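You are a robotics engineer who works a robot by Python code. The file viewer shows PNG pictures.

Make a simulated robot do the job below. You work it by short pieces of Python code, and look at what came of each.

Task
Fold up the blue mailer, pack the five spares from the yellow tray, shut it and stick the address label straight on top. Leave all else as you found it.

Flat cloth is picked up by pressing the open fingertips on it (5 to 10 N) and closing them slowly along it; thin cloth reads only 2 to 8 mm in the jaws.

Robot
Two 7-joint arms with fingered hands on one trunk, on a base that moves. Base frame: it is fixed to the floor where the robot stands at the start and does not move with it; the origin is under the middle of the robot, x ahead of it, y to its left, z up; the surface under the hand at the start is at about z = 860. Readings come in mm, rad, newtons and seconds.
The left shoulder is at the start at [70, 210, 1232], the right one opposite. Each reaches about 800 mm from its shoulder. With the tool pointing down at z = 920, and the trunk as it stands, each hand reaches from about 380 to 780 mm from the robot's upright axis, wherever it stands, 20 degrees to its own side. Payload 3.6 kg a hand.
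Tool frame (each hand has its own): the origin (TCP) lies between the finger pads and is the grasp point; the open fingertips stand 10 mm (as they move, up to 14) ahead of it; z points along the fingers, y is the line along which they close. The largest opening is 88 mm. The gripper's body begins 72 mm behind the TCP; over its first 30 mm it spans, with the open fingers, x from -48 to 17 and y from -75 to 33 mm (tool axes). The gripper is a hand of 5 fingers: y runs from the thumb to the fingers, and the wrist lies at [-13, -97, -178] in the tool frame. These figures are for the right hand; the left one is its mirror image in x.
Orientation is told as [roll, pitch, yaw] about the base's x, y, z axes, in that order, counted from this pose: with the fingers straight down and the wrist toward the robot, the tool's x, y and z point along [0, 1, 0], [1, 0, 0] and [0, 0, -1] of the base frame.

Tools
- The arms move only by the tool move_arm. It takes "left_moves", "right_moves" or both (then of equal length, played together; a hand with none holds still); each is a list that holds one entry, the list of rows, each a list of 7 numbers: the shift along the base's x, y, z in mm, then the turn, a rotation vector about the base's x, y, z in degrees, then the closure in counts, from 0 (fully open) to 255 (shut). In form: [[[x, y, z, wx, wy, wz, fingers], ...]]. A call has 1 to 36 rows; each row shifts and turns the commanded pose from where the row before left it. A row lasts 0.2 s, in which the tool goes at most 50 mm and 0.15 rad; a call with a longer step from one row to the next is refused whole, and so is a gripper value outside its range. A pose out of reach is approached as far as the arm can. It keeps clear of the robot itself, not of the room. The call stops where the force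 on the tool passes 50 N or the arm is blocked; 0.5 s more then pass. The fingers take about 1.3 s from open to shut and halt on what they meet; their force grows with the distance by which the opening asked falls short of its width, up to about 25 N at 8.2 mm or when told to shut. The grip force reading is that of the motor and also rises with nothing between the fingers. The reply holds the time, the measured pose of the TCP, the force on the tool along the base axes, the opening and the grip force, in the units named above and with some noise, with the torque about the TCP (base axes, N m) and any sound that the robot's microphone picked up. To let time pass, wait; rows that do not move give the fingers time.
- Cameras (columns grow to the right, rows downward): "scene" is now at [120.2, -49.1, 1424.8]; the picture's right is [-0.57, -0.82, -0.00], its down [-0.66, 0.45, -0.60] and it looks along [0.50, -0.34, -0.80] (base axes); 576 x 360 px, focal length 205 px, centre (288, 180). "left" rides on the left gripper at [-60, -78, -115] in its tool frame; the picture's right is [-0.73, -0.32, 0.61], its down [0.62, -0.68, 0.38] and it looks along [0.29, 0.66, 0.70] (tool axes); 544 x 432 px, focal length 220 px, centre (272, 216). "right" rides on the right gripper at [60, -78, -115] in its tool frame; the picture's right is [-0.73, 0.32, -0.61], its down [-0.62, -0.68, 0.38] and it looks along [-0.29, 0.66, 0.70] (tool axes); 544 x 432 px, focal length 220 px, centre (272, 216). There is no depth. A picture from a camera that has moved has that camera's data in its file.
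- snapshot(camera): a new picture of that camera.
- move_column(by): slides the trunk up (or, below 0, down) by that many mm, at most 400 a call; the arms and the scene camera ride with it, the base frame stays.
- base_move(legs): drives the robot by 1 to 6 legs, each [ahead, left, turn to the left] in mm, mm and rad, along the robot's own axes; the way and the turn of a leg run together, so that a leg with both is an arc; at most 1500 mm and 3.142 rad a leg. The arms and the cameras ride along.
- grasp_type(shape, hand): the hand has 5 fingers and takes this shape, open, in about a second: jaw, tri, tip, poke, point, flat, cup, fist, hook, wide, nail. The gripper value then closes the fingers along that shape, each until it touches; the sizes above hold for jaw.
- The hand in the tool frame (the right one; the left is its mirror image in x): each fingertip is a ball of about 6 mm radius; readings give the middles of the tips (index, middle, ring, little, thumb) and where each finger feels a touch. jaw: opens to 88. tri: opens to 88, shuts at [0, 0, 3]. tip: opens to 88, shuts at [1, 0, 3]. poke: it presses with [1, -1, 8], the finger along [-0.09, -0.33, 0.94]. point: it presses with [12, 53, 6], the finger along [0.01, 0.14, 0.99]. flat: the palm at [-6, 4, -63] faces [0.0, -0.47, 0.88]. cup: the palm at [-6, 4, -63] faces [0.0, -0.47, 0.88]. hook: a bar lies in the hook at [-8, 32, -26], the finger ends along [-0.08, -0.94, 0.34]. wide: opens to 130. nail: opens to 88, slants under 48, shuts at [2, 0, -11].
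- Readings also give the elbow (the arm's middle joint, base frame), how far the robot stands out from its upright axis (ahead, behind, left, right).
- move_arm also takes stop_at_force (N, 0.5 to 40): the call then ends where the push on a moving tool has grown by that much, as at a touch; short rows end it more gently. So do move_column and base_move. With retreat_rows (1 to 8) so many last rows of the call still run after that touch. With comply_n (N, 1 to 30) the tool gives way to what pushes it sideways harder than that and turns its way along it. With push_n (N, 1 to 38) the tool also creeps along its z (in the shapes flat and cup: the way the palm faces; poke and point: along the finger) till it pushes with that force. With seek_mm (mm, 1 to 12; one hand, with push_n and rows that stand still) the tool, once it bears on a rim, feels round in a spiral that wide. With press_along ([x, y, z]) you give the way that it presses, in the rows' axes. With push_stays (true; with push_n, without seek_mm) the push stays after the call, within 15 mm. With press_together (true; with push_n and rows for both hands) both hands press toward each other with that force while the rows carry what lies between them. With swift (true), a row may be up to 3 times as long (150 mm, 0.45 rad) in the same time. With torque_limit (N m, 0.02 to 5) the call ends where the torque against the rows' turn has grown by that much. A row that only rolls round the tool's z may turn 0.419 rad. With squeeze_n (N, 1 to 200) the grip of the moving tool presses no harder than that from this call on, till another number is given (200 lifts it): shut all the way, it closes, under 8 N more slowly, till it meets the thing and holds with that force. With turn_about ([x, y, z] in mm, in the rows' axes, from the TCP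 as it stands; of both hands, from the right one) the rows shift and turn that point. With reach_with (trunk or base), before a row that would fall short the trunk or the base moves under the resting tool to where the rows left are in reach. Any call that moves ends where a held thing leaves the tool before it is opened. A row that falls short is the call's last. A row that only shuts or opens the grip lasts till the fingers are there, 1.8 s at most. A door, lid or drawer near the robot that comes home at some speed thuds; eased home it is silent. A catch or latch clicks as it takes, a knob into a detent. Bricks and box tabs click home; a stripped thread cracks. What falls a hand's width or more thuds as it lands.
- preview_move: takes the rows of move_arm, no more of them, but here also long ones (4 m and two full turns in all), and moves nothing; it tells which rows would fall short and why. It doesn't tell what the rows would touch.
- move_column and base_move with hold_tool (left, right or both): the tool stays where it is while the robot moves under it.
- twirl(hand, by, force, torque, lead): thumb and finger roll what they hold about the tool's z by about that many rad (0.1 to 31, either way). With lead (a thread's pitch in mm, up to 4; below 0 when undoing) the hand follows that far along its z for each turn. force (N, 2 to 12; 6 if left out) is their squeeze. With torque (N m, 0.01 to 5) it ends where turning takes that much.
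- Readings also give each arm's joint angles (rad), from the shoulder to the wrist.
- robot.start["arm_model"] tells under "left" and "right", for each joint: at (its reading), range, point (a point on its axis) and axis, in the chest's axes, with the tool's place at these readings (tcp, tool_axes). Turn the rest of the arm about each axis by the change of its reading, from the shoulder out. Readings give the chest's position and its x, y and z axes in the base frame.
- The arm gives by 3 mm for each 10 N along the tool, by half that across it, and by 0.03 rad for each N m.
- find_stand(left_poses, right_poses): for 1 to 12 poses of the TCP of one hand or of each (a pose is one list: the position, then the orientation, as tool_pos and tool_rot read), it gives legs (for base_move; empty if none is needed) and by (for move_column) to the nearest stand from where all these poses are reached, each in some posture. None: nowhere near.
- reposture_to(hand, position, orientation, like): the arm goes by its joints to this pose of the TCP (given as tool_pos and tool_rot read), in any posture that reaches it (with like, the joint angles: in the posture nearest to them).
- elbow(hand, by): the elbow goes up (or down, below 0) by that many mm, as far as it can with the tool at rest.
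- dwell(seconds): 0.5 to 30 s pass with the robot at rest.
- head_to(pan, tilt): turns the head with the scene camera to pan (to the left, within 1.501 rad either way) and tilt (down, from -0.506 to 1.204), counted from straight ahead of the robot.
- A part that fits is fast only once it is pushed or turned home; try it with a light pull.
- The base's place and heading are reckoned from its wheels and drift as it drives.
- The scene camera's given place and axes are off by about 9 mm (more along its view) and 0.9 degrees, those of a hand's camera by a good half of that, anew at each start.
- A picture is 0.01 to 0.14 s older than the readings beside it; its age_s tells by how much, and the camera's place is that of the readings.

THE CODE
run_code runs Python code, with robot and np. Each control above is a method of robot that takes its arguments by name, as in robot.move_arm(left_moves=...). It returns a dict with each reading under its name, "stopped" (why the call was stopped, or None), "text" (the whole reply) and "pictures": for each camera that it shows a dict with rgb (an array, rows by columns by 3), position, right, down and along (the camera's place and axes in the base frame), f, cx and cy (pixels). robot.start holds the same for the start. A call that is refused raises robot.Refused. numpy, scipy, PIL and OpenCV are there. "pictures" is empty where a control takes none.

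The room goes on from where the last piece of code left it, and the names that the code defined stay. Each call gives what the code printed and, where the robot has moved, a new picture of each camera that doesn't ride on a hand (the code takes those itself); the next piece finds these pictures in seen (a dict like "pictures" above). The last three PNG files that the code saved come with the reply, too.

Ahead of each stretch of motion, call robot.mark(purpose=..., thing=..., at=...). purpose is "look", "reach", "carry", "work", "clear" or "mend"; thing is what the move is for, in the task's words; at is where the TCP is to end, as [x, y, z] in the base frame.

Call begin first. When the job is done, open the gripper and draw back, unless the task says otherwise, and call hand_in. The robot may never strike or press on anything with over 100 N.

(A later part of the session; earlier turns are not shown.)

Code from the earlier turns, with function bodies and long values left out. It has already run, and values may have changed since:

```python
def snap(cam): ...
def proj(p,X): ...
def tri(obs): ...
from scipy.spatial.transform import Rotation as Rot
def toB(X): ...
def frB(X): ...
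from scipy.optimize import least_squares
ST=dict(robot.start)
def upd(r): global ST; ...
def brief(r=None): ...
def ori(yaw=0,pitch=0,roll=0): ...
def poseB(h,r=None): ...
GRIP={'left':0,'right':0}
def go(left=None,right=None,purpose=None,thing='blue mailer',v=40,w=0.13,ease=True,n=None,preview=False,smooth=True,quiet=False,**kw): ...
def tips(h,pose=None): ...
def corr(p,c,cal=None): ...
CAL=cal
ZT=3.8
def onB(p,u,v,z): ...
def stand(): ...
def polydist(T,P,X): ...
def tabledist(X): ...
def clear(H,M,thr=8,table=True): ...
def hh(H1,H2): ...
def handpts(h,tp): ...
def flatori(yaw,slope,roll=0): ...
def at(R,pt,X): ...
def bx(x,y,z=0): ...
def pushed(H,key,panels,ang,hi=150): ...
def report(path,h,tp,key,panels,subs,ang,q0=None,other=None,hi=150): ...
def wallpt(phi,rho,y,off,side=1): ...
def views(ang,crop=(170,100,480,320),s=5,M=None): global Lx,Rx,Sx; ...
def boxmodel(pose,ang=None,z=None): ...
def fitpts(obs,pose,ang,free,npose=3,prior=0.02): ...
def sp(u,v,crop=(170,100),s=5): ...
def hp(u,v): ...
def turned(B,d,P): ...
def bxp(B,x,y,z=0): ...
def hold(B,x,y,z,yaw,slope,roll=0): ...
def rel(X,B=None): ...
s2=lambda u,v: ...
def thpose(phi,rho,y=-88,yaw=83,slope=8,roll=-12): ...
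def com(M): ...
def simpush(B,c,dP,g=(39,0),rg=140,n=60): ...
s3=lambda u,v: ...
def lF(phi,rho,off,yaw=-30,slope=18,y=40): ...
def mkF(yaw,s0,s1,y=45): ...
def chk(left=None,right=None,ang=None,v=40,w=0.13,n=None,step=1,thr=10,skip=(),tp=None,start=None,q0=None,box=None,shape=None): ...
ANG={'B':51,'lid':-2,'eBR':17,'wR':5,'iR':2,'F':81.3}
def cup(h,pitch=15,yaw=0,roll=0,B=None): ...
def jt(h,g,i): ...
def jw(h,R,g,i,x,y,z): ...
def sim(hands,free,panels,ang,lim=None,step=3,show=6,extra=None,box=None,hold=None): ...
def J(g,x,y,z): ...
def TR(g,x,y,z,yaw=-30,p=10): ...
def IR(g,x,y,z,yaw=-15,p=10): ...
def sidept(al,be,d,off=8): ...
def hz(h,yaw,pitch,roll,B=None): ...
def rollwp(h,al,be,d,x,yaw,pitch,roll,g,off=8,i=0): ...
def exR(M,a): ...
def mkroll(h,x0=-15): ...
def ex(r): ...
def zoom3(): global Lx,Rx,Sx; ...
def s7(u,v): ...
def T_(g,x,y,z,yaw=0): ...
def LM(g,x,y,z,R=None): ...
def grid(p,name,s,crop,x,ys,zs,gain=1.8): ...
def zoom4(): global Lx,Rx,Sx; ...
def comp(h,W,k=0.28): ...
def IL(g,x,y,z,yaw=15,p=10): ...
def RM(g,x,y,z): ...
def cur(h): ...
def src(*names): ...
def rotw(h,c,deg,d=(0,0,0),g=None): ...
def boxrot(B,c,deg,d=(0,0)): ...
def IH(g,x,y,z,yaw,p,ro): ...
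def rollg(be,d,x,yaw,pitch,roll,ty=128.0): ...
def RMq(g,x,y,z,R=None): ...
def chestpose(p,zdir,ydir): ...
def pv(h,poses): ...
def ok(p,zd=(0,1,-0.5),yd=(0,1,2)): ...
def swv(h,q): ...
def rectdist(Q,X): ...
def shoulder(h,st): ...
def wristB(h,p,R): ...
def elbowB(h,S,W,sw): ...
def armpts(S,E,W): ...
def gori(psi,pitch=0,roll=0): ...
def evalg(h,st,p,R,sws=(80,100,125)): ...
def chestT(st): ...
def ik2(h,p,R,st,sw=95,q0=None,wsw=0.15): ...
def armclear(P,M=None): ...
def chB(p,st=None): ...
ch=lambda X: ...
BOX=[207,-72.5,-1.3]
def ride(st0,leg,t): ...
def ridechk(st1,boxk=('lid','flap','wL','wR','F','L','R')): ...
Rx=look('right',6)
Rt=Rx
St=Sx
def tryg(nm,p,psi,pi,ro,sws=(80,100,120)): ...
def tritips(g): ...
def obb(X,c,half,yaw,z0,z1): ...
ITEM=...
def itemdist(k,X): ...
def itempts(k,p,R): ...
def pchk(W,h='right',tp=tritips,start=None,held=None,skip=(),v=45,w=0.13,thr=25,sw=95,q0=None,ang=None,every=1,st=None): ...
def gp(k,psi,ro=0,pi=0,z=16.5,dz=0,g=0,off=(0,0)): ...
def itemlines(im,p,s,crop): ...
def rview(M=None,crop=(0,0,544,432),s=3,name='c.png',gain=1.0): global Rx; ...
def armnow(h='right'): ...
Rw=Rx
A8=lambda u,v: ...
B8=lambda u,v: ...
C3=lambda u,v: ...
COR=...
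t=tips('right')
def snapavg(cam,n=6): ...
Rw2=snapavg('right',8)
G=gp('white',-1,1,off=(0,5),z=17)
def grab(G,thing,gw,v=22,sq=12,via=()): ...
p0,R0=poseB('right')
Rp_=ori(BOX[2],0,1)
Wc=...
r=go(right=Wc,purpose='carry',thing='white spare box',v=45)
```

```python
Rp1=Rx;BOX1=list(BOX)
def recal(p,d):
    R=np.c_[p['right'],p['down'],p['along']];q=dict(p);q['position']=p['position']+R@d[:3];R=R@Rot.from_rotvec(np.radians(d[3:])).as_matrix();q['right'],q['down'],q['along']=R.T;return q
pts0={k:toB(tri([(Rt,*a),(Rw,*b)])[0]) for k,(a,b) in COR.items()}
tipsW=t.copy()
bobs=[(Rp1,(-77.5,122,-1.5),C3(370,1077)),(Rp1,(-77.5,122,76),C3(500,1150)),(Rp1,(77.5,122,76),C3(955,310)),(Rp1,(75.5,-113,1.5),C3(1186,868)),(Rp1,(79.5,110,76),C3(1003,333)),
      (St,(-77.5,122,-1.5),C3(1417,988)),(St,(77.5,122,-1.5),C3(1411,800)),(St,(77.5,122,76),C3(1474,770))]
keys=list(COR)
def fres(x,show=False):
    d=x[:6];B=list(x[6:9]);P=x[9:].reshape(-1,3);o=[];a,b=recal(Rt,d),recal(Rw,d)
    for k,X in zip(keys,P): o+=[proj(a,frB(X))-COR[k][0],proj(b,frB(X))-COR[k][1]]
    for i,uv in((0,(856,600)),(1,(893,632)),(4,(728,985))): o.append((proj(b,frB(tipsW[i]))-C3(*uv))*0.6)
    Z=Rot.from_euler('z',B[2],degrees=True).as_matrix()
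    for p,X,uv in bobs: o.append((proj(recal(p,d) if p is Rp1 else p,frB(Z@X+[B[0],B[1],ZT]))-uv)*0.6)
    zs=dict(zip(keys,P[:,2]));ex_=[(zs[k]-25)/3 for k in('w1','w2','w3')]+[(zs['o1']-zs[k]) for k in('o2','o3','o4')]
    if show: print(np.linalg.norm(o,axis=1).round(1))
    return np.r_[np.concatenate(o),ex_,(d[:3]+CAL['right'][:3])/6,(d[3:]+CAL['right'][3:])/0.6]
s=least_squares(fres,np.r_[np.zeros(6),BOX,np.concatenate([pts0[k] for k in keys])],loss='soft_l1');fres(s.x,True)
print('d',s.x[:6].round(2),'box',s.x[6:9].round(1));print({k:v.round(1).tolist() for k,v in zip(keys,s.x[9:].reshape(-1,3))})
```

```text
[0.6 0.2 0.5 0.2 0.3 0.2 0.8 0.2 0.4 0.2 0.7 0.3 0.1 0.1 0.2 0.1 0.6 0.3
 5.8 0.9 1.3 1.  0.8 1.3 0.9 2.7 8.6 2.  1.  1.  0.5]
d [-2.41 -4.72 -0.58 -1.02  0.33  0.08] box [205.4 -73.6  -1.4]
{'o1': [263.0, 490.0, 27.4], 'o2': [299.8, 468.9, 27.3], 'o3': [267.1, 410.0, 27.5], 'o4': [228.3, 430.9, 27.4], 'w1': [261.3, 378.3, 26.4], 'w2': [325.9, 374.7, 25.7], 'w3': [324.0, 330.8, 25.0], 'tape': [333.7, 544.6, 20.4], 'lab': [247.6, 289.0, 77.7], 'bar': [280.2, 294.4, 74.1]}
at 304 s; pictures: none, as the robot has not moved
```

```python
dcal=s.x[:6];CAL['right']=CAL['right']+dcal;Rt=recal(Rt,dcal);Rw=recal(Rw,dcal);BOX=[float(v) for v in s.x[6:9]]
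gc=np.array([onB(Rt,*A8(u,v),25) for u,v in((440,186),(706,376),(432,572),(120,376))]);print(gc.round(1),gc.mean(0),np.degrees(np.arctan2(*((gc[0]+gc[1]-gc[2]-gc[3])[1::-1]))))
print('tin',onB(Rt,*A8(868,210),23).round(1),'tape',onB(Rt,*A8(1043,524),20).round(1))
ITEM['orange']=[(264.5,450),(34,21),60,27];ITEM['green']=[tuple(gc.mean(0)[:2]),(33.5,24),47,25];ITEM['tape']=[(333.5,545),(27.5,27.5),0,20];ITEM['tin']=[tuple(onB(Rt,*A8(868,210),23)[:2]),(25.5,25.5),0,23]
p0,R0=poseB('right');c=p0+R0@[-5,0,0];ITEM['white']=[(c[0],c[1]),(33,23),BOX[2],25]
G=gp('orange',60,4,z=18.5,off=(-2,1));pre=(G[0]+[0,0,42],G[1],0)
Wa=[(p0+[0,0,45],R0,0),(bx(3,82,105),ori(BOX[2]+8,8,1),10),(np.array([222,135,128.]),ori(25,16,2),10),(np.array([258,270,122.]),ori(48,8,3),0),(np.array([265,400,100.]),ori(58,2,4),0),pre]
q=pchk(Wa+[G],start=(p0,R0,0),skip=('white','orange'),every=1)
_=go(right=Wa+[G],preview=True,v=45)
```

```text
[[239.6 601.4  25. ]
 [275.  567.5  25. ]
 [226.7 519.3  25. ]
 [192.6 551.4  25. ]] [233.49193787 559.91764416  25.        ] 45.82842660495497
tin [314.6 618.8  23. ] tape [334.  545.4  20. ]
18 rows
0 [211, 7, 19] e0 q4:0.27 sw103 {}
1 [211, 7, 34] e0 q4:0.24 sw103 {'lid': 'middle24'}
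2 [211, 7, 62] e0 q4:0.19 sw105 {'lid': 'middle19'}
3 [211, 7, 92] e0 q4:0.19 sw102 {'lid': 'middle20'}
4 [210, 9, 110] e0 q4:0.22 sw96 {'lid': 'middle22'}
5 [212, 34, 119] e0 q4:0.20 sw95 {'lid': 'middle22', 'wL': 'middle21'}
6 [216, 80, 125] e0 q4:0.15 sw95 {'wL': 'middle20'}
7 [221, 128, 128] e0 q4:0.14 sw95 {}
8 [228, 165, 128] e0 q4:0.15 sw95 {}
9 [240, 200, 126] e0 q4:0.18 sw95 {}
10 [251, 236, 124] e0 q4:0.22 sw96 {}
11 [258, 272, 122] e0 q4:0.26 sw92 {}
12 [261, 311, 118] e0 q4:0.30 sw95 {}
13 [264, 350, 112] e0 q4:0.35 sw95 {}
14 [265, 388, 104] e0 q4:0.41 sw95 {}
15 [264, 425, 89] e0 q4:0.48 sw95 {}
16 [263, 451, 61] e0 q4:0.55 sw95 {}
17 [262, 451, 34] e0 q4:0.60 sw95 {}
18 [262, 451, 18] e0 q4:0.63 sw95 {}
24 rows; every row is in reach
right fingertips at the last pose, as now bent (base frame): [[730.0, 45.0, 874.0], [738.0, 32.0, 874.0], [725.0, -8.0, 932.0], [732.0, -16.0, 935.0], [684.0, -16.0, 875.0]]
at 304 s; pictures: scene
```

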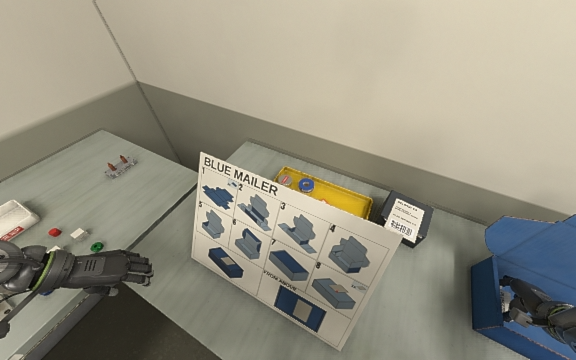

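```python
def release(thing,dz=-2,g0=60,g1=10):
    robot.mark(purpose='clear',thing=thing,at=[float(x) for x in np.array(ST['right_tool_pos'])+[0,0,dz]])
    r=upd(robot.move_arm(right_moves=[[[0,0,dz,0,0,0,255],[0,0,0,0,0,0,g1],[0,0,0,0,0,0,g1]]]));GRIP['right']=g1;print('release',r['stopped'],r['right_finger_gap'],r['right_contact_force'],r.get('right_touch'),[l for l in r['text'].split('\n') if 'heard' in l]);return r
r=release('white spare box')
r=go(right=Wa,purpose='reach',thing='orange spare box',v=45);armnow();rview();print([ (proj(Rx,frB(x))*3).round().tolist() for x in tips('right')])
```

```text
release None 81.2 [-0.8, 0.8, 0.7] None []
t 310.4 stopped None
left B [-153.5  741.7   87.3] rot [-0.007 -0.003 -0.965] F [ 0.3  0.1 -0.3] gap 49.9 gf 0.1 q [ 0.99  1.94 -1.55  2.32 -1.07  0.7   1.87]
right B [263.3 449.5  61.2] rot [0.068 0.004 0.834] F [-0.3  0.3  0.8] gap 82.7 gf 0.0 q [ 1.23  0.91 -1.6   1.96  0.91 -0.81  0.71]
 err right [ 0.8 -1.5  0.7] [-0.3  0.   0.1]
["right joints allow a turn about the tool's z of: [2.618, -2.094]"]
swivel 90 {'card': 74, 'box': 55}
[[863.0, 597.0], [897.0, 631.0], [1066.0, 781.0], [1129.0, 807.0], [740.0, 981.0]]
at 310 s; pictures: scene, c.png
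```

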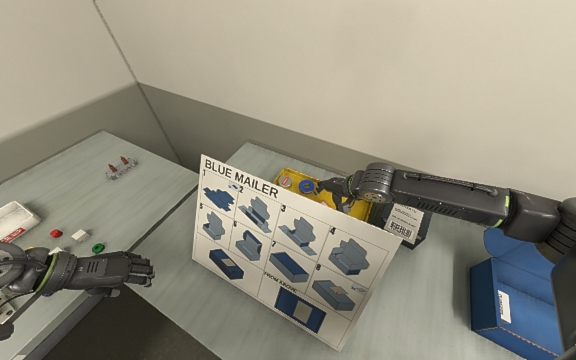

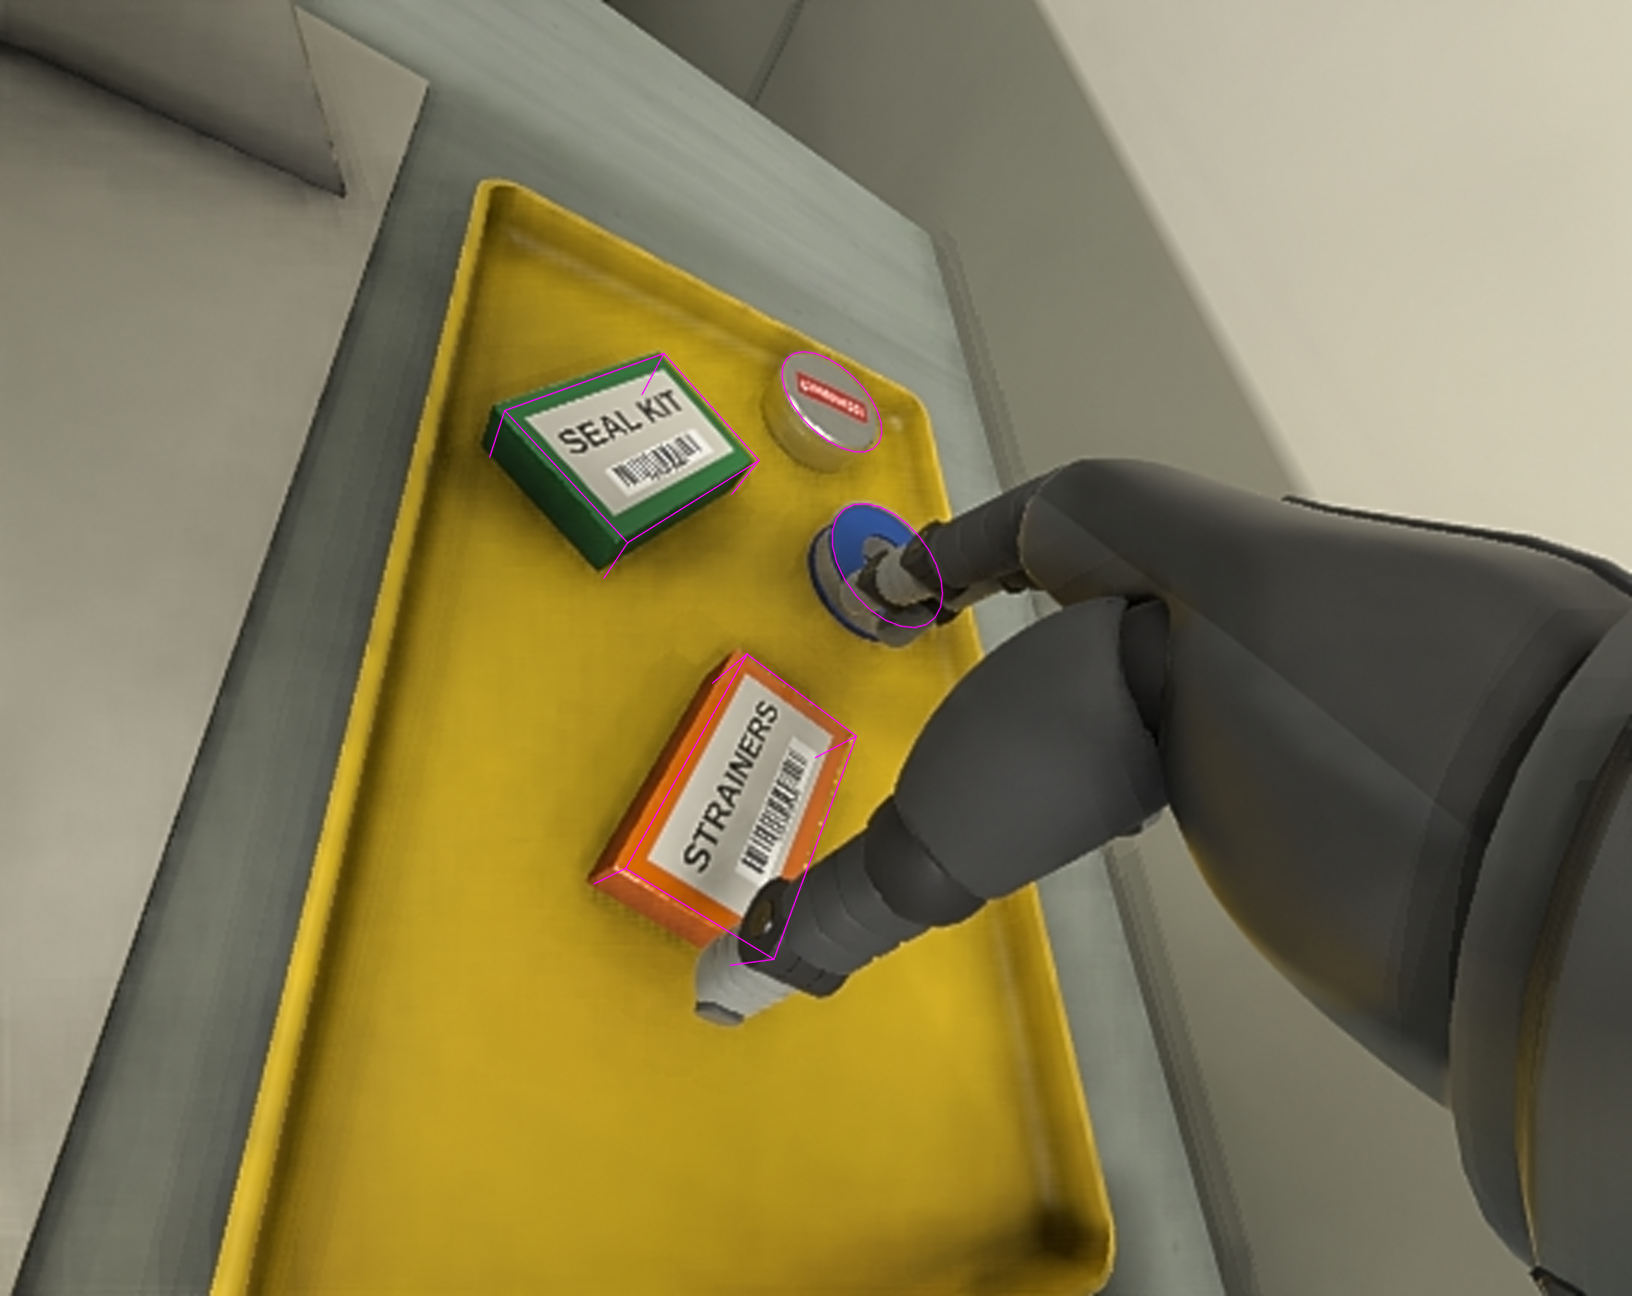

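```python
Ro=Rx
def grab(G,thing,v=22,sq=12,via=(),n=7):
    r=go(right=list(via)+[G],purpose='reach',thing=thing,v=v,quiet=True,squeeze_n=sq);print(r['stopped'],poseB('right')[0].round(1),np.round(r['right_contact_force'],1),r.get('right_touch'))
    if r['stopped'] or r['right_contact_force'][2]>6: return False
    for k in (n,3,3):
        r=upd(robot.move_arm(right_moves=[[[0,0,0,0,0,0,255]]*k]));GRIP['right']=255
        if r['right_grasp_force']>sq*0.75:break
    print('t',r['time_s'],'gap',r['right_finger_gap'],'gf',r['right_grasp_force'],r.get('right_touch'),r['right_fingertips'],r['right_contact_force']);return r['right_grasp_force']>sq*0.75 and r['right_finger_gap']>35
G=gp('orange',60,4,z=18.5,off=(-2.5,1))
okk=grab(G,'orange spare box')
if okk:
    p0,R0=poseB('right');Rp_=ori(BOX[2],0,4);held=itempts('orange',p0,R0);ITEM.pop('orange')
    Wc=[(p0+[0,0,40],R0,255),(np.array([265,400,105.]),ori(58,2,4),255),(np.array([256,270,122.]),ori(48,8,4),255),(np.array([219,130,126.]),ori(26,15,4),255),(bx(3,30,104),ori(BOX[2]+6,6,4),255),(bx(1,23,50),Rp_,255),(bx(1,23,p0[2]-0.5-ZT),Rp_,255)]
    pchk([(a,b,60) for a,b,c in Wc],start=(p0,R0,60),held=held,every=2)
    _=go(right=Wc,preview=True,v=45)
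```

```text
None [258.6 451.8  17.8] [ 0.7 -0.5  0. ] None
t 313.7 gap 63.5 gf 11.5 [[6.7, 36.7, 3.1], [-8.2, 37.2, 3.7], None, None, [0.0, -33.3, 2.5]] [[6.4, 39.6, 3.8], [-8.0, 40.4, 3.0], [-20.9, -5.3, -54.4], [-31.5, -4.2, -58.9], [0.1, -36.3, 2.6]] [-0.1, 0.0, -1.2]
18 rows
0 [259, 452, 18] e0 q4:0.62 sw95 {}
2 [259, 451, 61] e0 q4:0.54 sw95 {}
4 [265, 387, 108] e0 q4:0.40 sw95 {}
6 [260, 307, 120] e0 q4:0.29 sw95 {}
8 [246, 227, 124] e0 q4:0.21 sw95 {'disp': 'item25'}
10 [222, 150, 126] e0 q4:0.15 sw95 {}
12 [214, 59, 124] e0 q4:0.21 sw95 {'wL': 'middle23'}
14 [211, -28, 114] e0 q2:0.25 sw106 {}
16 [207, -50, 62] e0 q2:0.26 sw116 {}
18 [207, -51, 17] e0 q2:0.27 sw112 {}
18 rows; every row is in reach
right fingertips at the last pose, as now bent (base frame): [[591.0, -471.0, 874.0], [588.0, -486.0, 873.0], [540.0, -492.0, 929.0], [538.0, -502.0, 933.0], [515.0, -460.0, 874.0]]
at 314 s; pictures: scene
```

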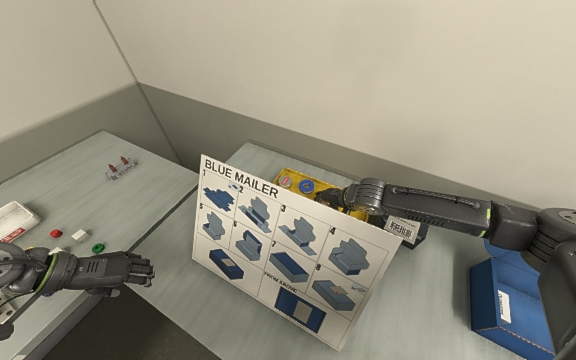

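```python
Wc[-2]=(bx(0,25,50),Rp_,255);Wc[-1]=(bx(0,25,p0[2]-0.5-ZT),Rp_,255)
r=go(right=Wc,purpose='carry',thing='orange spare box',v=45);armnow();rview(boxmodel(BOX,ANG),s=2)
p0,R0=poseB('right');c=p0+R0@[-5,1.5,0];ITEM['orange']=[(c[0],c[1]),(34,21),BOX[2],26]
G=gp('green',46,9,z=19,off=(-2,2));pre=(G[0]+[0,0,40],G[1],0)
Wa=[(p0+[0,0,45],R0,0),(bx(3,34,108),ori(BOX[2]+8,8,4),10),(np.array([221,135,128.]),ori(25,16,5),10),(np.array([260,280,120.]),ori(45,8,7),0),(np.array([252,480,100.]),ori(47,2,9),0),pre]
q=pchk(Wa+[G],start=(p0,R0,0),skip=('green','orange'),every=2)
_=go(right=Wa+[G],preview=True,v=45)
```

```text
t 318.6 stopped None
left B [-152.8  740.8   89.2] rot [-0.005 -0.005 -0.966] F [ 0.1 -0.3 -0.2] gap 49.9 gf 0.0 q [ 1.    1.93 -1.56  2.32 -1.07  0.7   1.87]
right B [207.1 -47.8  16.8] rot [ 0.068  0.007 -0.234] F [ 0.3  0.2 -0.2] gap 63.4 gf 12.5 q [ 1.65  2.33 -2.22  2.07  0.87 -0.48  0.62]
 err right [ 1.1  0.9 -0.4] [-0.1  0.4  0.3]
['right_touch: [[7.1, 36.6, 3.2], [-7.0, 37.1, 2.6], -, -, [0.2, -32.7, 2.9]]', "right joints allow a turn about the tool's z of: [2.269, -0.175]"]
swivel 108 {'card': 192, 'box': 136}
22 rows
0 [207, -48, 17] e0 q2:0.27 sw111 {}
2 [207, -48, 59] e0 q2:0.26 sw115 {'lid': 'middle21'}
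4 [210, -38, 113] e0 q2:0.25 sw106 {'lid': 'middle22'}
6 [213, 26, 124] e0 q4:0.26 sw95 {'lid': 'middle21', 'wL': 'middle21'}
8 [219, 119, 128] e0 q4:0.17 sw95 {}
10 [238, 194, 126] e0 q4:0.19 sw95 {}
12 [259, 268, 121] e0 q4:0.28 sw95 {}
14 [259, 344, 116] e0 q4:0.33 sw95 {}
16 [256, 421, 109] e0 q4:0.42 sw95 {}
18 [250, 496, 96] e0 q6:0.52 sw95 {}
20 [232, 562, 60] e0 q6:0.52 sw95 {}
22 [231, 562, 19] e0 q6:0.58 sw95 {'rim': 'thumb8'}
27 rows; every row is in reach
right fingertips at the last pose, as now bent (base frame): [[733.0, 152.0, 876.0], [741.0, 141.0, 875.0], [717.0, 98.0, 930.0], [721.0, 88.0, 933.0], [673.0, 104.0, 876.0]]
at 319 s; pictures: scene, c.png
```

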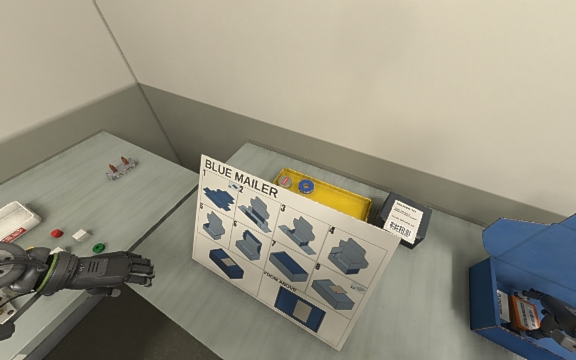

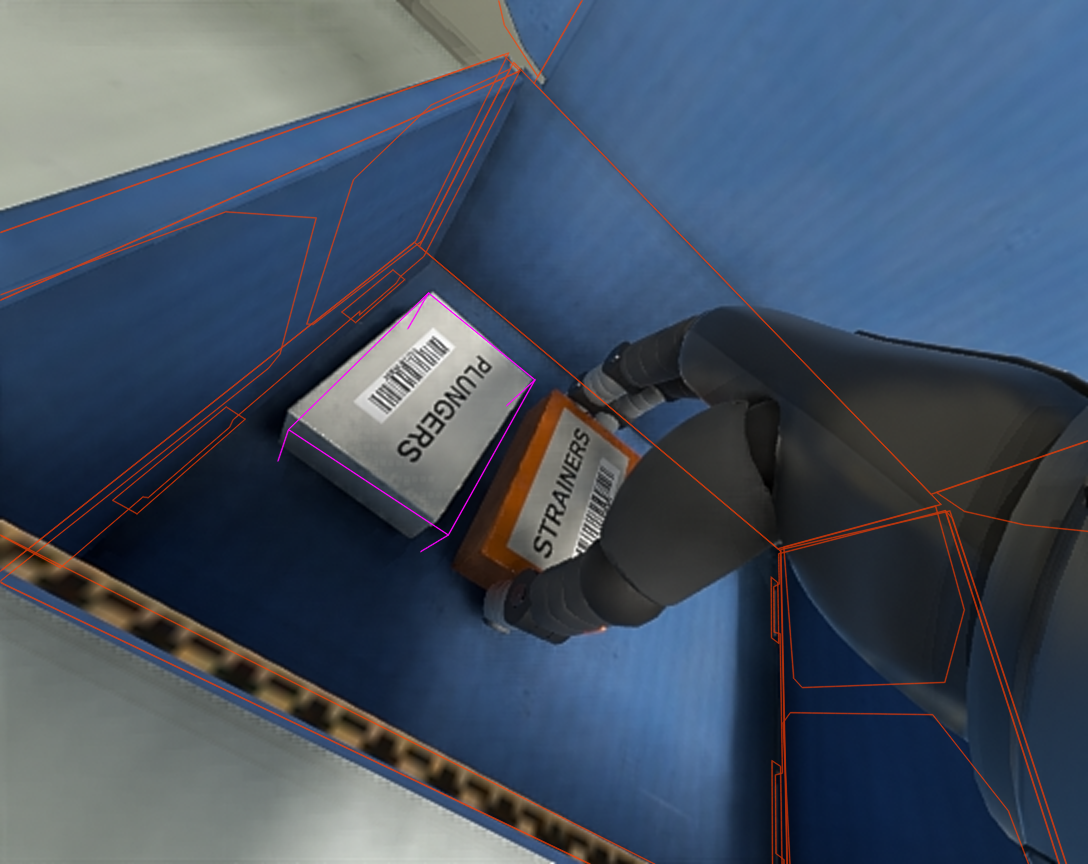

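```python
r=release('orange spare box',dz=-0.8)
r=go(right=Wa,purpose='reach',thing='green spare box',v=45,quiet=True);print(r['stopped'],poseB('right')[0].round(1));armnow();rview(s=2,name='a.png');Rg=Rx
if not r['stopped']:
    okk=grab(G,'green spare box');armnow();rview(s=2)
```

```text
release None 80.5 [0.4, -0.8, 0.9] None []
None [231.6 560.4  59.1]
swivel 81 {'card': 35, 'box': 73}
None [231.1 562.9  18.8] [-0.1  0.1  0.2] None
t 329.2 gap 73.0 gf 12.0 [[6.1, 32.9, -0.6], [-6.4, 33.1, 3.3], None, None, [-0.2, -36.1, -2.1]] [[7.0, 38.1, 4.9], [-7.3, 35.7, 2.7], [-20.3, -5.7, -51.9], [-30.3, -6.3, -56.8], [-0.3, -41.0, 3.4]] [0.3, -0.5, -0.1]
swivel 80 {'card': 54, 'box': 73}
at 329 s; pictures: scene, a.png, c.png
```

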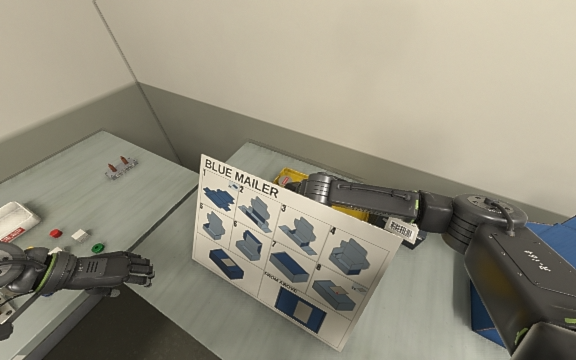

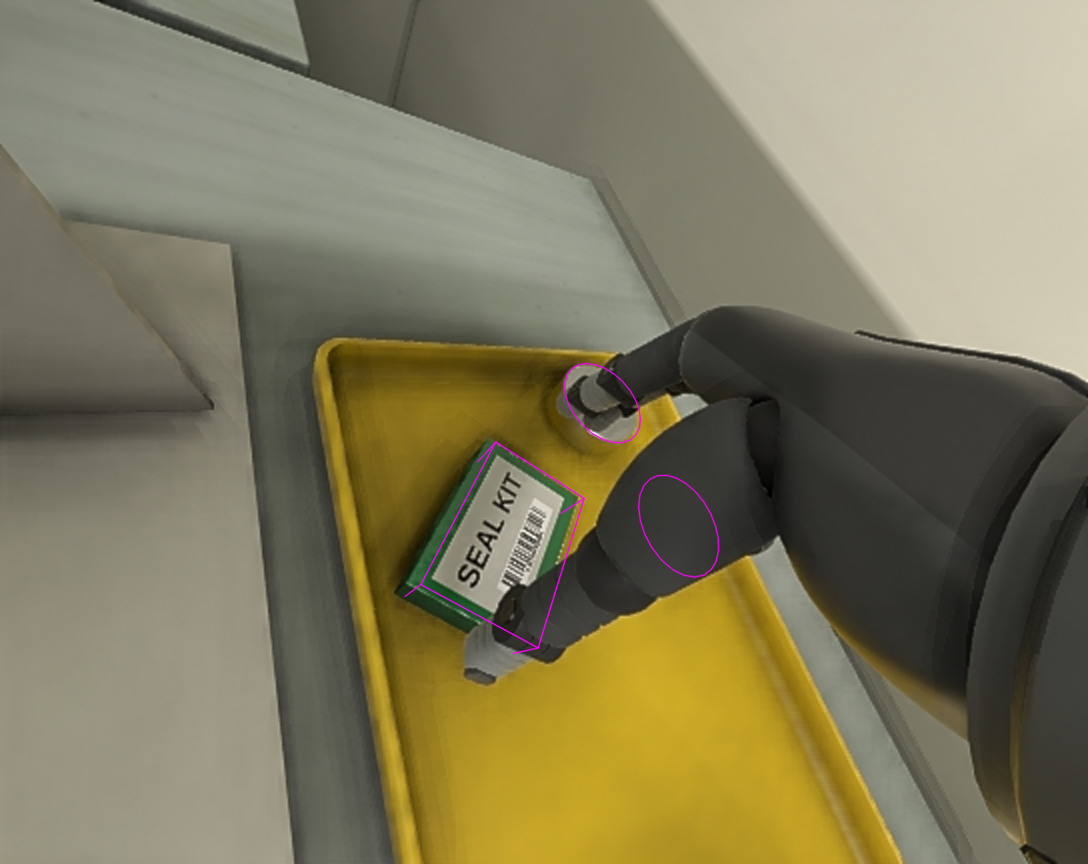

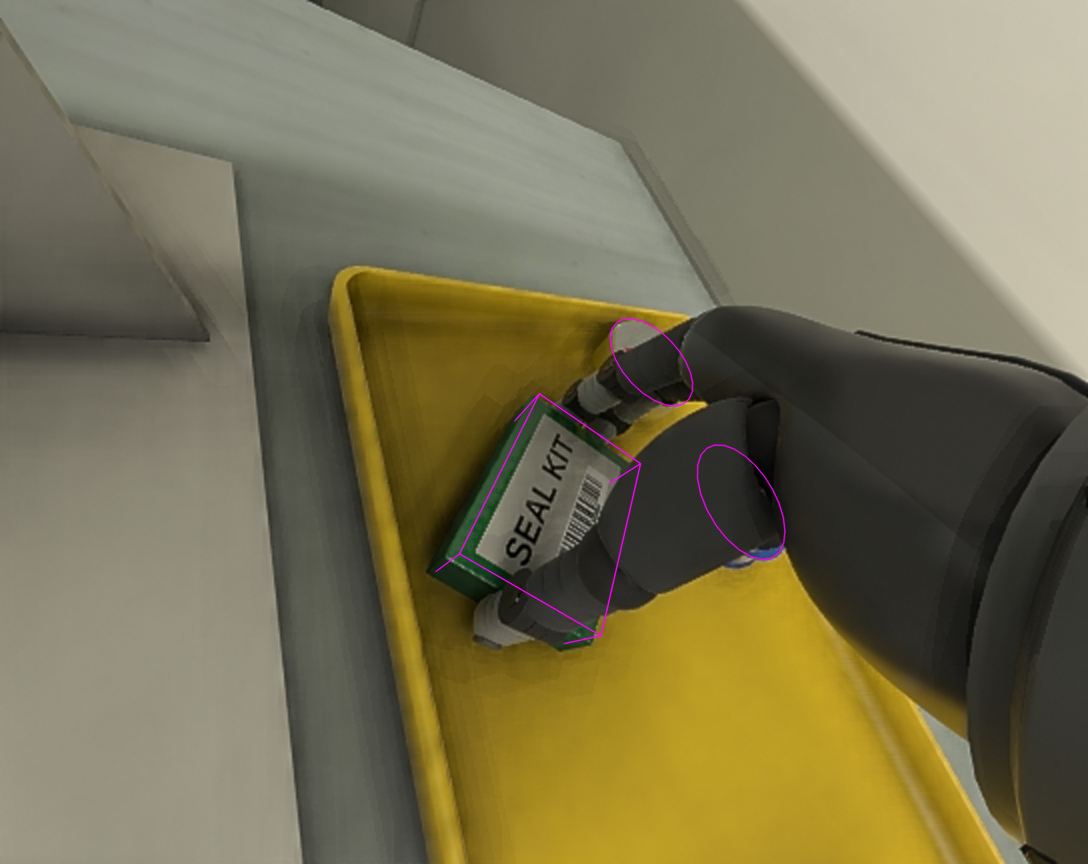

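```python
p0,R0=poseB('right');Rp_=ori(BOX[2],0,9);ITEM['green'][1]=(35,25);held=itempts('green',p0,R0);ITEM.pop('green')
Wc=[(p0+[3,-3,38],R0,255),(np.array([256,480,102.]),ori(47,2,9),255),(np.array([260,280,122.]),ori(45,8,9),255),(np.array([219,130,126.]),ori(26,15,8),255),(bx(3,-18,106),ori(BOX[2]+5,6,8),255),(bx(1,-30,52),Rp_,255),(bx(1,-30,p0[2]-0.8-ZT),Rp_,255)]
pchk([(a,b,50) for a,b,c in Wc],start=(p0,R0,50),held=held,every=2,sw=85)
_=go(right=Wc,preview=True,v=46)
```

```text
22 rows
0 [231, 564, 19] e0 q6:0.50 sw85 {'rim': 'item9'}
2 [235, 559, 61] e0 q6:0.43 sw85 {}
4 [255, 489, 100] e0 q6:0.40 sw85 {}
6 [258, 412, 112] e0 q6:0.39 sw85 {}
8 [260, 331, 119] e0 q4:0.32 sw85 {}
10 [257, 252, 123] e0 q4:0.28 sw85 {'disp': 'item23'}
12 [230, 176, 126] e0 q4:0.19 sw93 {'disp': 'item24'}
14 [216, 95, 126] e0 q4:0.21 sw87 {'wL': 'middle21'}
16 [212, 0, 122] e0 q2:0.27 sw91 {'lid': 'middle23'}
18 [209, -77, 114] e0 q2:0.23 sw107 {}
20 [206, -103, 63] e0 q2:0.24 sw118 {}
22 [206, -104, 18] e0 q2:0.25 sw114 {'orange': 'item9'}
22 rows; every row is in reach
right fingertips at the last pose, as now bent (base frame): [[575.0, -523.0, 873.0], [570.0, -536.0, 873.0], [524.0, -548.0, 925.0], [521.0, -557.0, 929.0], [497.0, -511.0, 874.0]]
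at 329 s; pictures: scene
```

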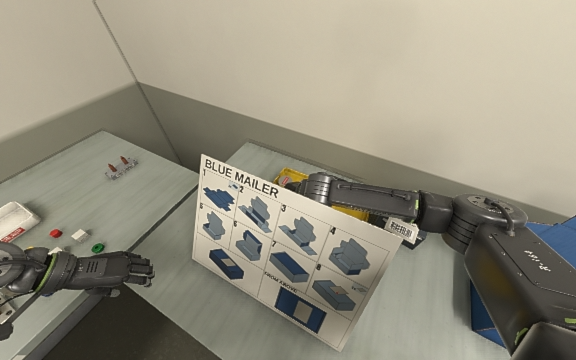

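```python
r=go(right=Wc,purpose='carry',thing='green spare box',v=46);armnow();rview(boxmodel(BOX,ANG),s=2)
p0,R0=poseB('right');c=p0+R0@[-2,-1.5,0];ITEM['green']=[(c[0],c[1]),(35,25),BOX[2],24]
G=gp('tape',72,2,z=17.3,g=35);pre=(G[0]+[0,0,40],G[1],35)
Wa=[(p0+[0,0,45],R0,0),(bx(3,-16,108),ori(BOX[2]+7,8,7),20),(np.array([221,135,128.]),ori(27,16,5),35),(np.array([268,280,120.]),ori(50,8,3),35),(np.array([318,470,98.]),ori(68,2,2),35),pre]
q=pchk(Wa+[G],start=(p0,R0,0),skip=('green','tape'),every=3,sw=80)
_=go(right=Wa+[G],preview=True,v=46)
```

```text
t 334.1 stopped None
left B [-154.8  742.2   88.8] rot [-0.005 -0.004 -0.963] F [-0.7 -0.1  0.2] gap 49.9 gf 0.0 q [ 0.99  1.93 -1.56  2.31 -1.07  0.69  1.87]
right B [ 206.5 -104.8   18.8] rot [ 0.156 -0.006 -0.242] F [ 0.6 -0.7  3.1] gap 74.5 gf 12.1 q [ 1.55  2.3  -2.18  1.83  1.66 -0.3  -0.08]
 err right [ 0.8 -1.2  0.3] [-0.1 -0.3 -0.1]
['right_touch: [[6.7, 32.8, 0.3], [-6.6, 33.1, 4.1], -, -, [0.0, -36.3, -2.8]]', "right joints allow a turn about the tool's z of: [0.0, 0.0]"]
swivel 115 {'card': 193, 'box': 139}
22 rows
0 [206, -105, 19] e0 q2:0.25 sw113 {}
3 [207, -98, 98] e0 q2:0.22 sw112 {'lid': 'middle22'}
6 [211, -18, 123] e0 q2:0.26 sw90 {'lid': 'middle23'}
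9 [220, 123, 128] e0 q4:0.18 sw90 {}
12 [254, 239, 123] e0 q4:0.25 sw92 {}
15 [289, 356, 114] e0 q6:0.33 sw80 {}
18 [318, 471, 98] e0 q6:0.46 sw80 {}
21 [334, 545, 33] e0 q6:0.64 sw80 {}
22 [334, 545, 17] e0 q6:0.67 sw80 {'rim': 'middle8'}
28 rows; every row is in reach
right fingertips at the last pose, as now bent (base frame): [[811.0, 122.0, 871.0], [823.0, 114.0, 871.0], [817.0, 72.0, 930.0], [825.0, 66.0, 934.0], [778.0, 50.0, 872.0]]
at 334 s; pictures: scene, c.png
```

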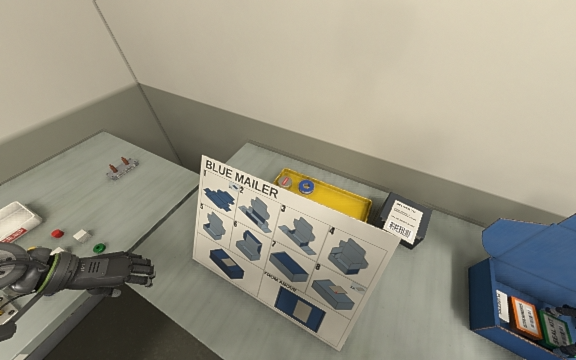

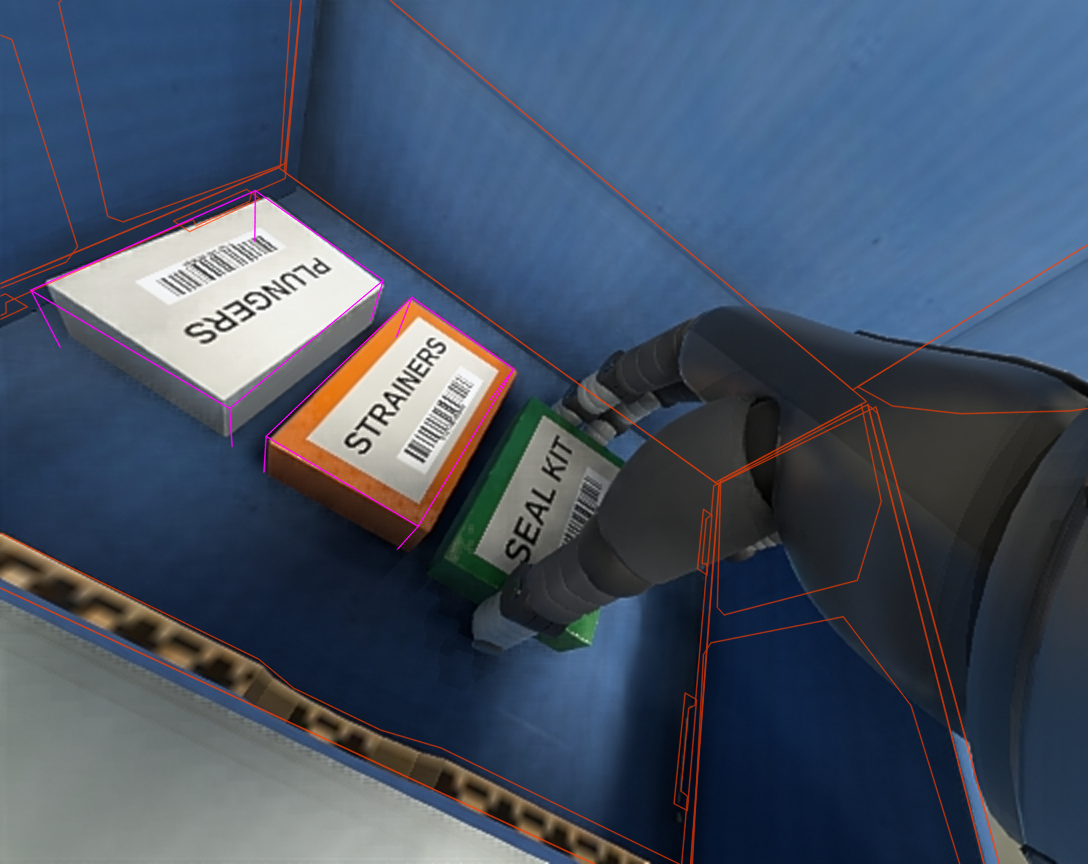

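```python
r=release('green spare box',dz=0,g1=0)
r=go(right=Wa,purpose='reach',thing='tape roll',v=46,quiet=True);print(r['stopped'],poseB('right')[0].round(1));armnow();rview(s=2,name='a.png');Rtape=Rx
if not r['stopped']:
    okk=grab(G,'tape roll',sq=10);armnow();rview(s=2)
```

```text
release None 85.4 [-0.8, 0.7, -0.5] None []
None [333.4 548.1  58.3]
swivel 82 {'card': 74, 'box': 79}
None [333.3 544.   18.7] [ 0.3  0.2 -0.4] None
t 345.8 gap 42.9 gf 10.0 [[7.2, 24.9, -0.1], [-5.2, 23.5, 1.2], None, None, [0.7, -25.7, -0.8]] [[6.6, 28.0, 2.8], [-7.2, 26.9, 2.8], [-21.1, -5.9, -50.7], [-30.5, -5.9, -57.0], [0.2, -28.0, 3.3]] [-1.1, -0.3, -0.2]
swivel 82 {'card': 69, 'box': 75}
at 346 s; pictures: scene, a.png, c.png
```

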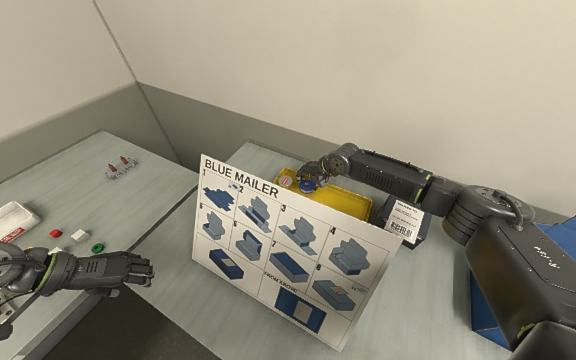

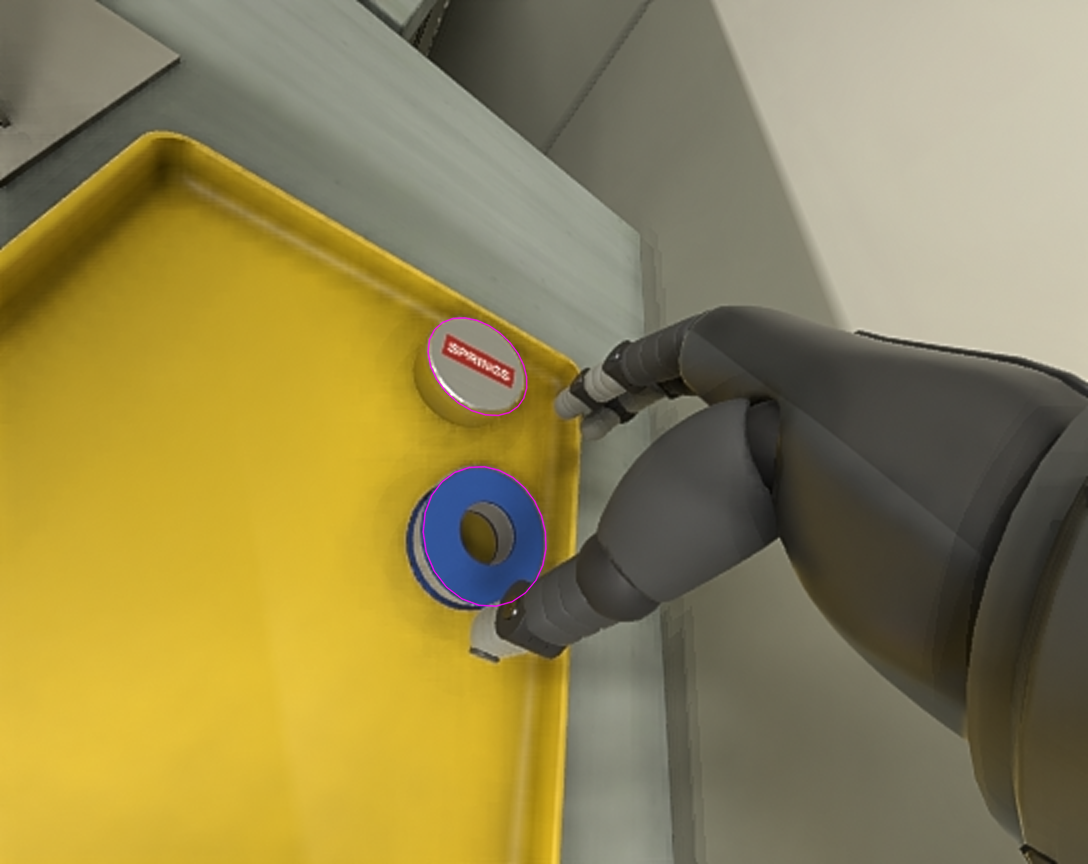

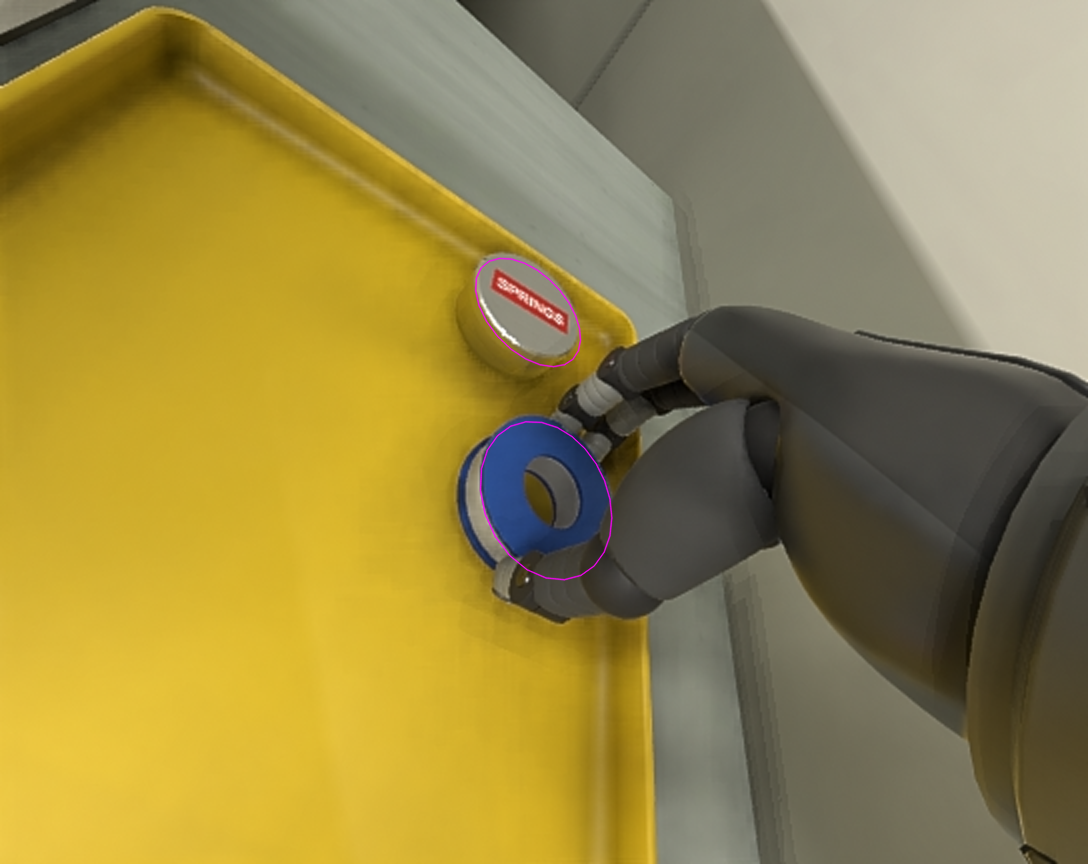

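```python
p0,R0=poseB('right');Rp_=ori(BOX[2]+4,0,2);held=itempts('tape',p0,R0);ITEM.pop('tape');cg=ITEM['green'][0]
Wc=[(p0+[-1,-1,38],R0,255),(np.array([316,470,100.]),ori(68,2,2),255),(np.array([268,280,122.]),ori(50,8,2),255),(np.array([219,130,126.]),ori(27,15,2),255),(bx(3,-14,110),ori(BOX[2]+8,6,2),255),(np.array([cg[0],cg[1]+1,70]),Rp_,255),(np.array([cg[0],cg[1]+1,42.5]),Rp_,255)]
D=go(right=Wc,preview=True,v=46)
r=go(right=Wc,purpose='carry',thing='tape roll',v=46)
def setdown(n=4,dz=-2,f=2.5):
    r=upd(robot.move_arm(right_moves=[[[0,0,dz,0,0,0,255]]*n],stop_at_force=f));print('setdown',r['stopped'],poseB('right')[0].round(1),r['right_contact_force'],r['right_finger_gap']);return r
if not r['stopped']: r=setdown()
rview(boxmodel(BOX,ANG),s=2)
```

```text
20 rows; every row is in reach
right fingertips at the last pose, as now bent (base frame): [[564.0, -520.0, 897.0], [561.0, -534.0, 897.0], [526.0, -544.0, 951.0], [524.0, -553.0, 956.0], [508.0, -517.0, 897.0]]
t 350.4 stopped None
left B [-152.9  741.    88.8] rot [-0.005 -0.005 -0.964] F [-0.5 -0.2  0. ] gap 49.9 gf 0.1 q [ 0.99  1.93 -1.56  2.32 -1.07  0.69  1.87]
right B [ 204.6 -108.8   40.7] rot [ 0.031 -0.004 -0.17 ] F [-0.1  0.7 -0.5] gap 42.1 gf 9.3 q [ 1.38  2.29 -2.07  1.93  1.4  -0.27  0.14]
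 err right [-0.3 -3.1 -1.8] [-0.2 -0.2 -0. ]
['right_touch: [[6.5, 25.4, 0.8], [-5.9, 22.5, 2.6], -, -, [0.2, -24.7, -0.5]]', "right joints allow a turn about the tool's z of: [0.0, 0.0]"]
setdown stopped in row 4 (right hand): the force on the tool changed by as much as was asked; the commanded pose now lies on the row's line, as far along as the tool got [ 205.2 -105.7   32.3] [0.7, -0.5, 0.8] 42.0
at 353 s; pictures: scene, c.png
```

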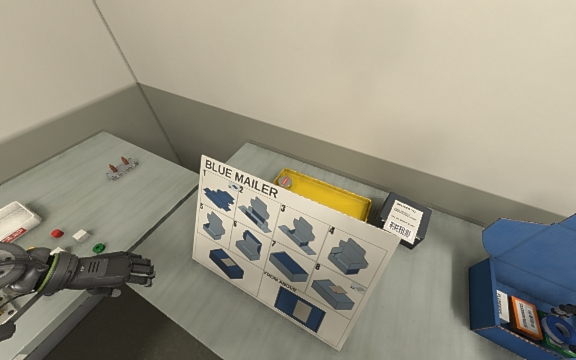

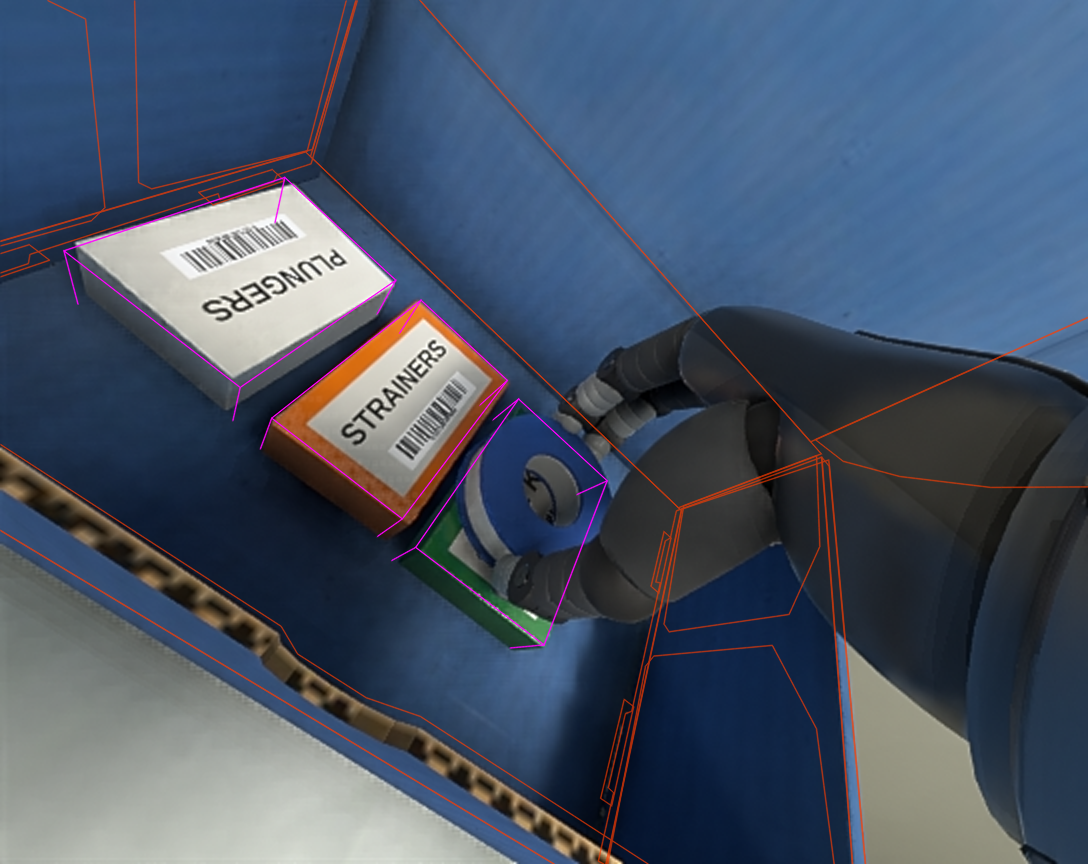

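```python
p0,R0=poseB('right');ITEM['tape']=[(p0[0],p0[1]),(27.5,27.5),0,34];ITEM['green'][3]=20
st=stand()
for psi,ro in((22,18),(28,18),(28,24),(34,20)):tryg('tin',(314.6,619,18),psi,0,ro,sws=(70,80,95))
G=gp('tin',29,21,z=18.3,g=50);pre=(G[0]+[1,-2,36],G[1],50)
Wa=[(p0+[0,0,40],R0,50),(bx(3,-14,112),ori(BOX[2]+9,8,3),50),(np.array([221,135,128.]),ori(27,16,6),50),(np.array([270,280,120.]),ori(40,8,14),50),(np.array([312,520,92.]),ori(34,1,21),50),pre]
q=pchk(Wa+[G],start=(p0,R0,50),skip=('green','tape','tin'),every=2,sw=76,thr=40)
_=go(right=Wa+[G],preview=True,v=46)
```

```text
tin 22 0 18 [(69, 24, 120, 0.47, 0), (79, 25, 120, 0.53, 0), (94, 31, 136, 0.63, 0)]
tin 28 0 18 [(69, 27, 117, 0.53, 0), (80, 28, 116, 0.6, 0), (94, 34, 132, 0.71, 0)]
tin 28 0 24 [(69, 36, 107, 0.63, 0), (79, 37, 106, 0.7, 0), (95, 41, 120, 0.76, 0)]
tin 34 0 20 [(70, 31, 112, 0.62, 0), (79, 33, 111, 0.7, 0), (94, 38, 126, 0.75, 0)]
23 rows
0 [205, -106, 32] e0 q2:0.24 sw115 {'lid': 'middle28'}
2 [205, -106, 76] e0 q2:0.22 sw118 {'lid': 'middle27'}
4 [209, -73, 119] e0 q2:0.22 sw101 {'lid': 'middle25'}
6 [213, 4, 125] e0 q2:0.27 sw85 {'lid': 'middle23', 'wL': 'middle32'}
8 [218, 99, 128] e0 q4:0.20 sw89 {'wL': 'middle22'}
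10 [232, 180, 127] e0 q4:0.20 sw86 {'disp': 'middle29'}
12 [263, 256, 122] e0 q4:0.32 sw92 {'disp': 'middle25'}
14 [283, 335, 116] e0 q6:0.33 sw76 {'disp': 'thumb38'}
16 [299, 415, 108] e0 q6:0.39 sw76 {}
18 [310, 495, 97] e0 q6:0.47 sw76 {}
20 [315, 583, 77] e0 q6:0.52 sw76 {}
22 [315, 618, 35] e0 q6:0.60 sw76 {'card': 'upper34'}
23 [315, 619, 18] e0 q6:0.63 sw76 {'card': 'upper30', 'rim': 'index3'}
28 rows; every row is in reach
right fingertips at the last pose, as now bent (base frame): [[821.0, 178.0, 879.0], [823.0, 164.0, 874.0], [805.0, 122.0, 923.0], [807.0, 113.0, 923.0], [770.0, 156.0, 878.0]]
at 353 s; pictures: scene
```

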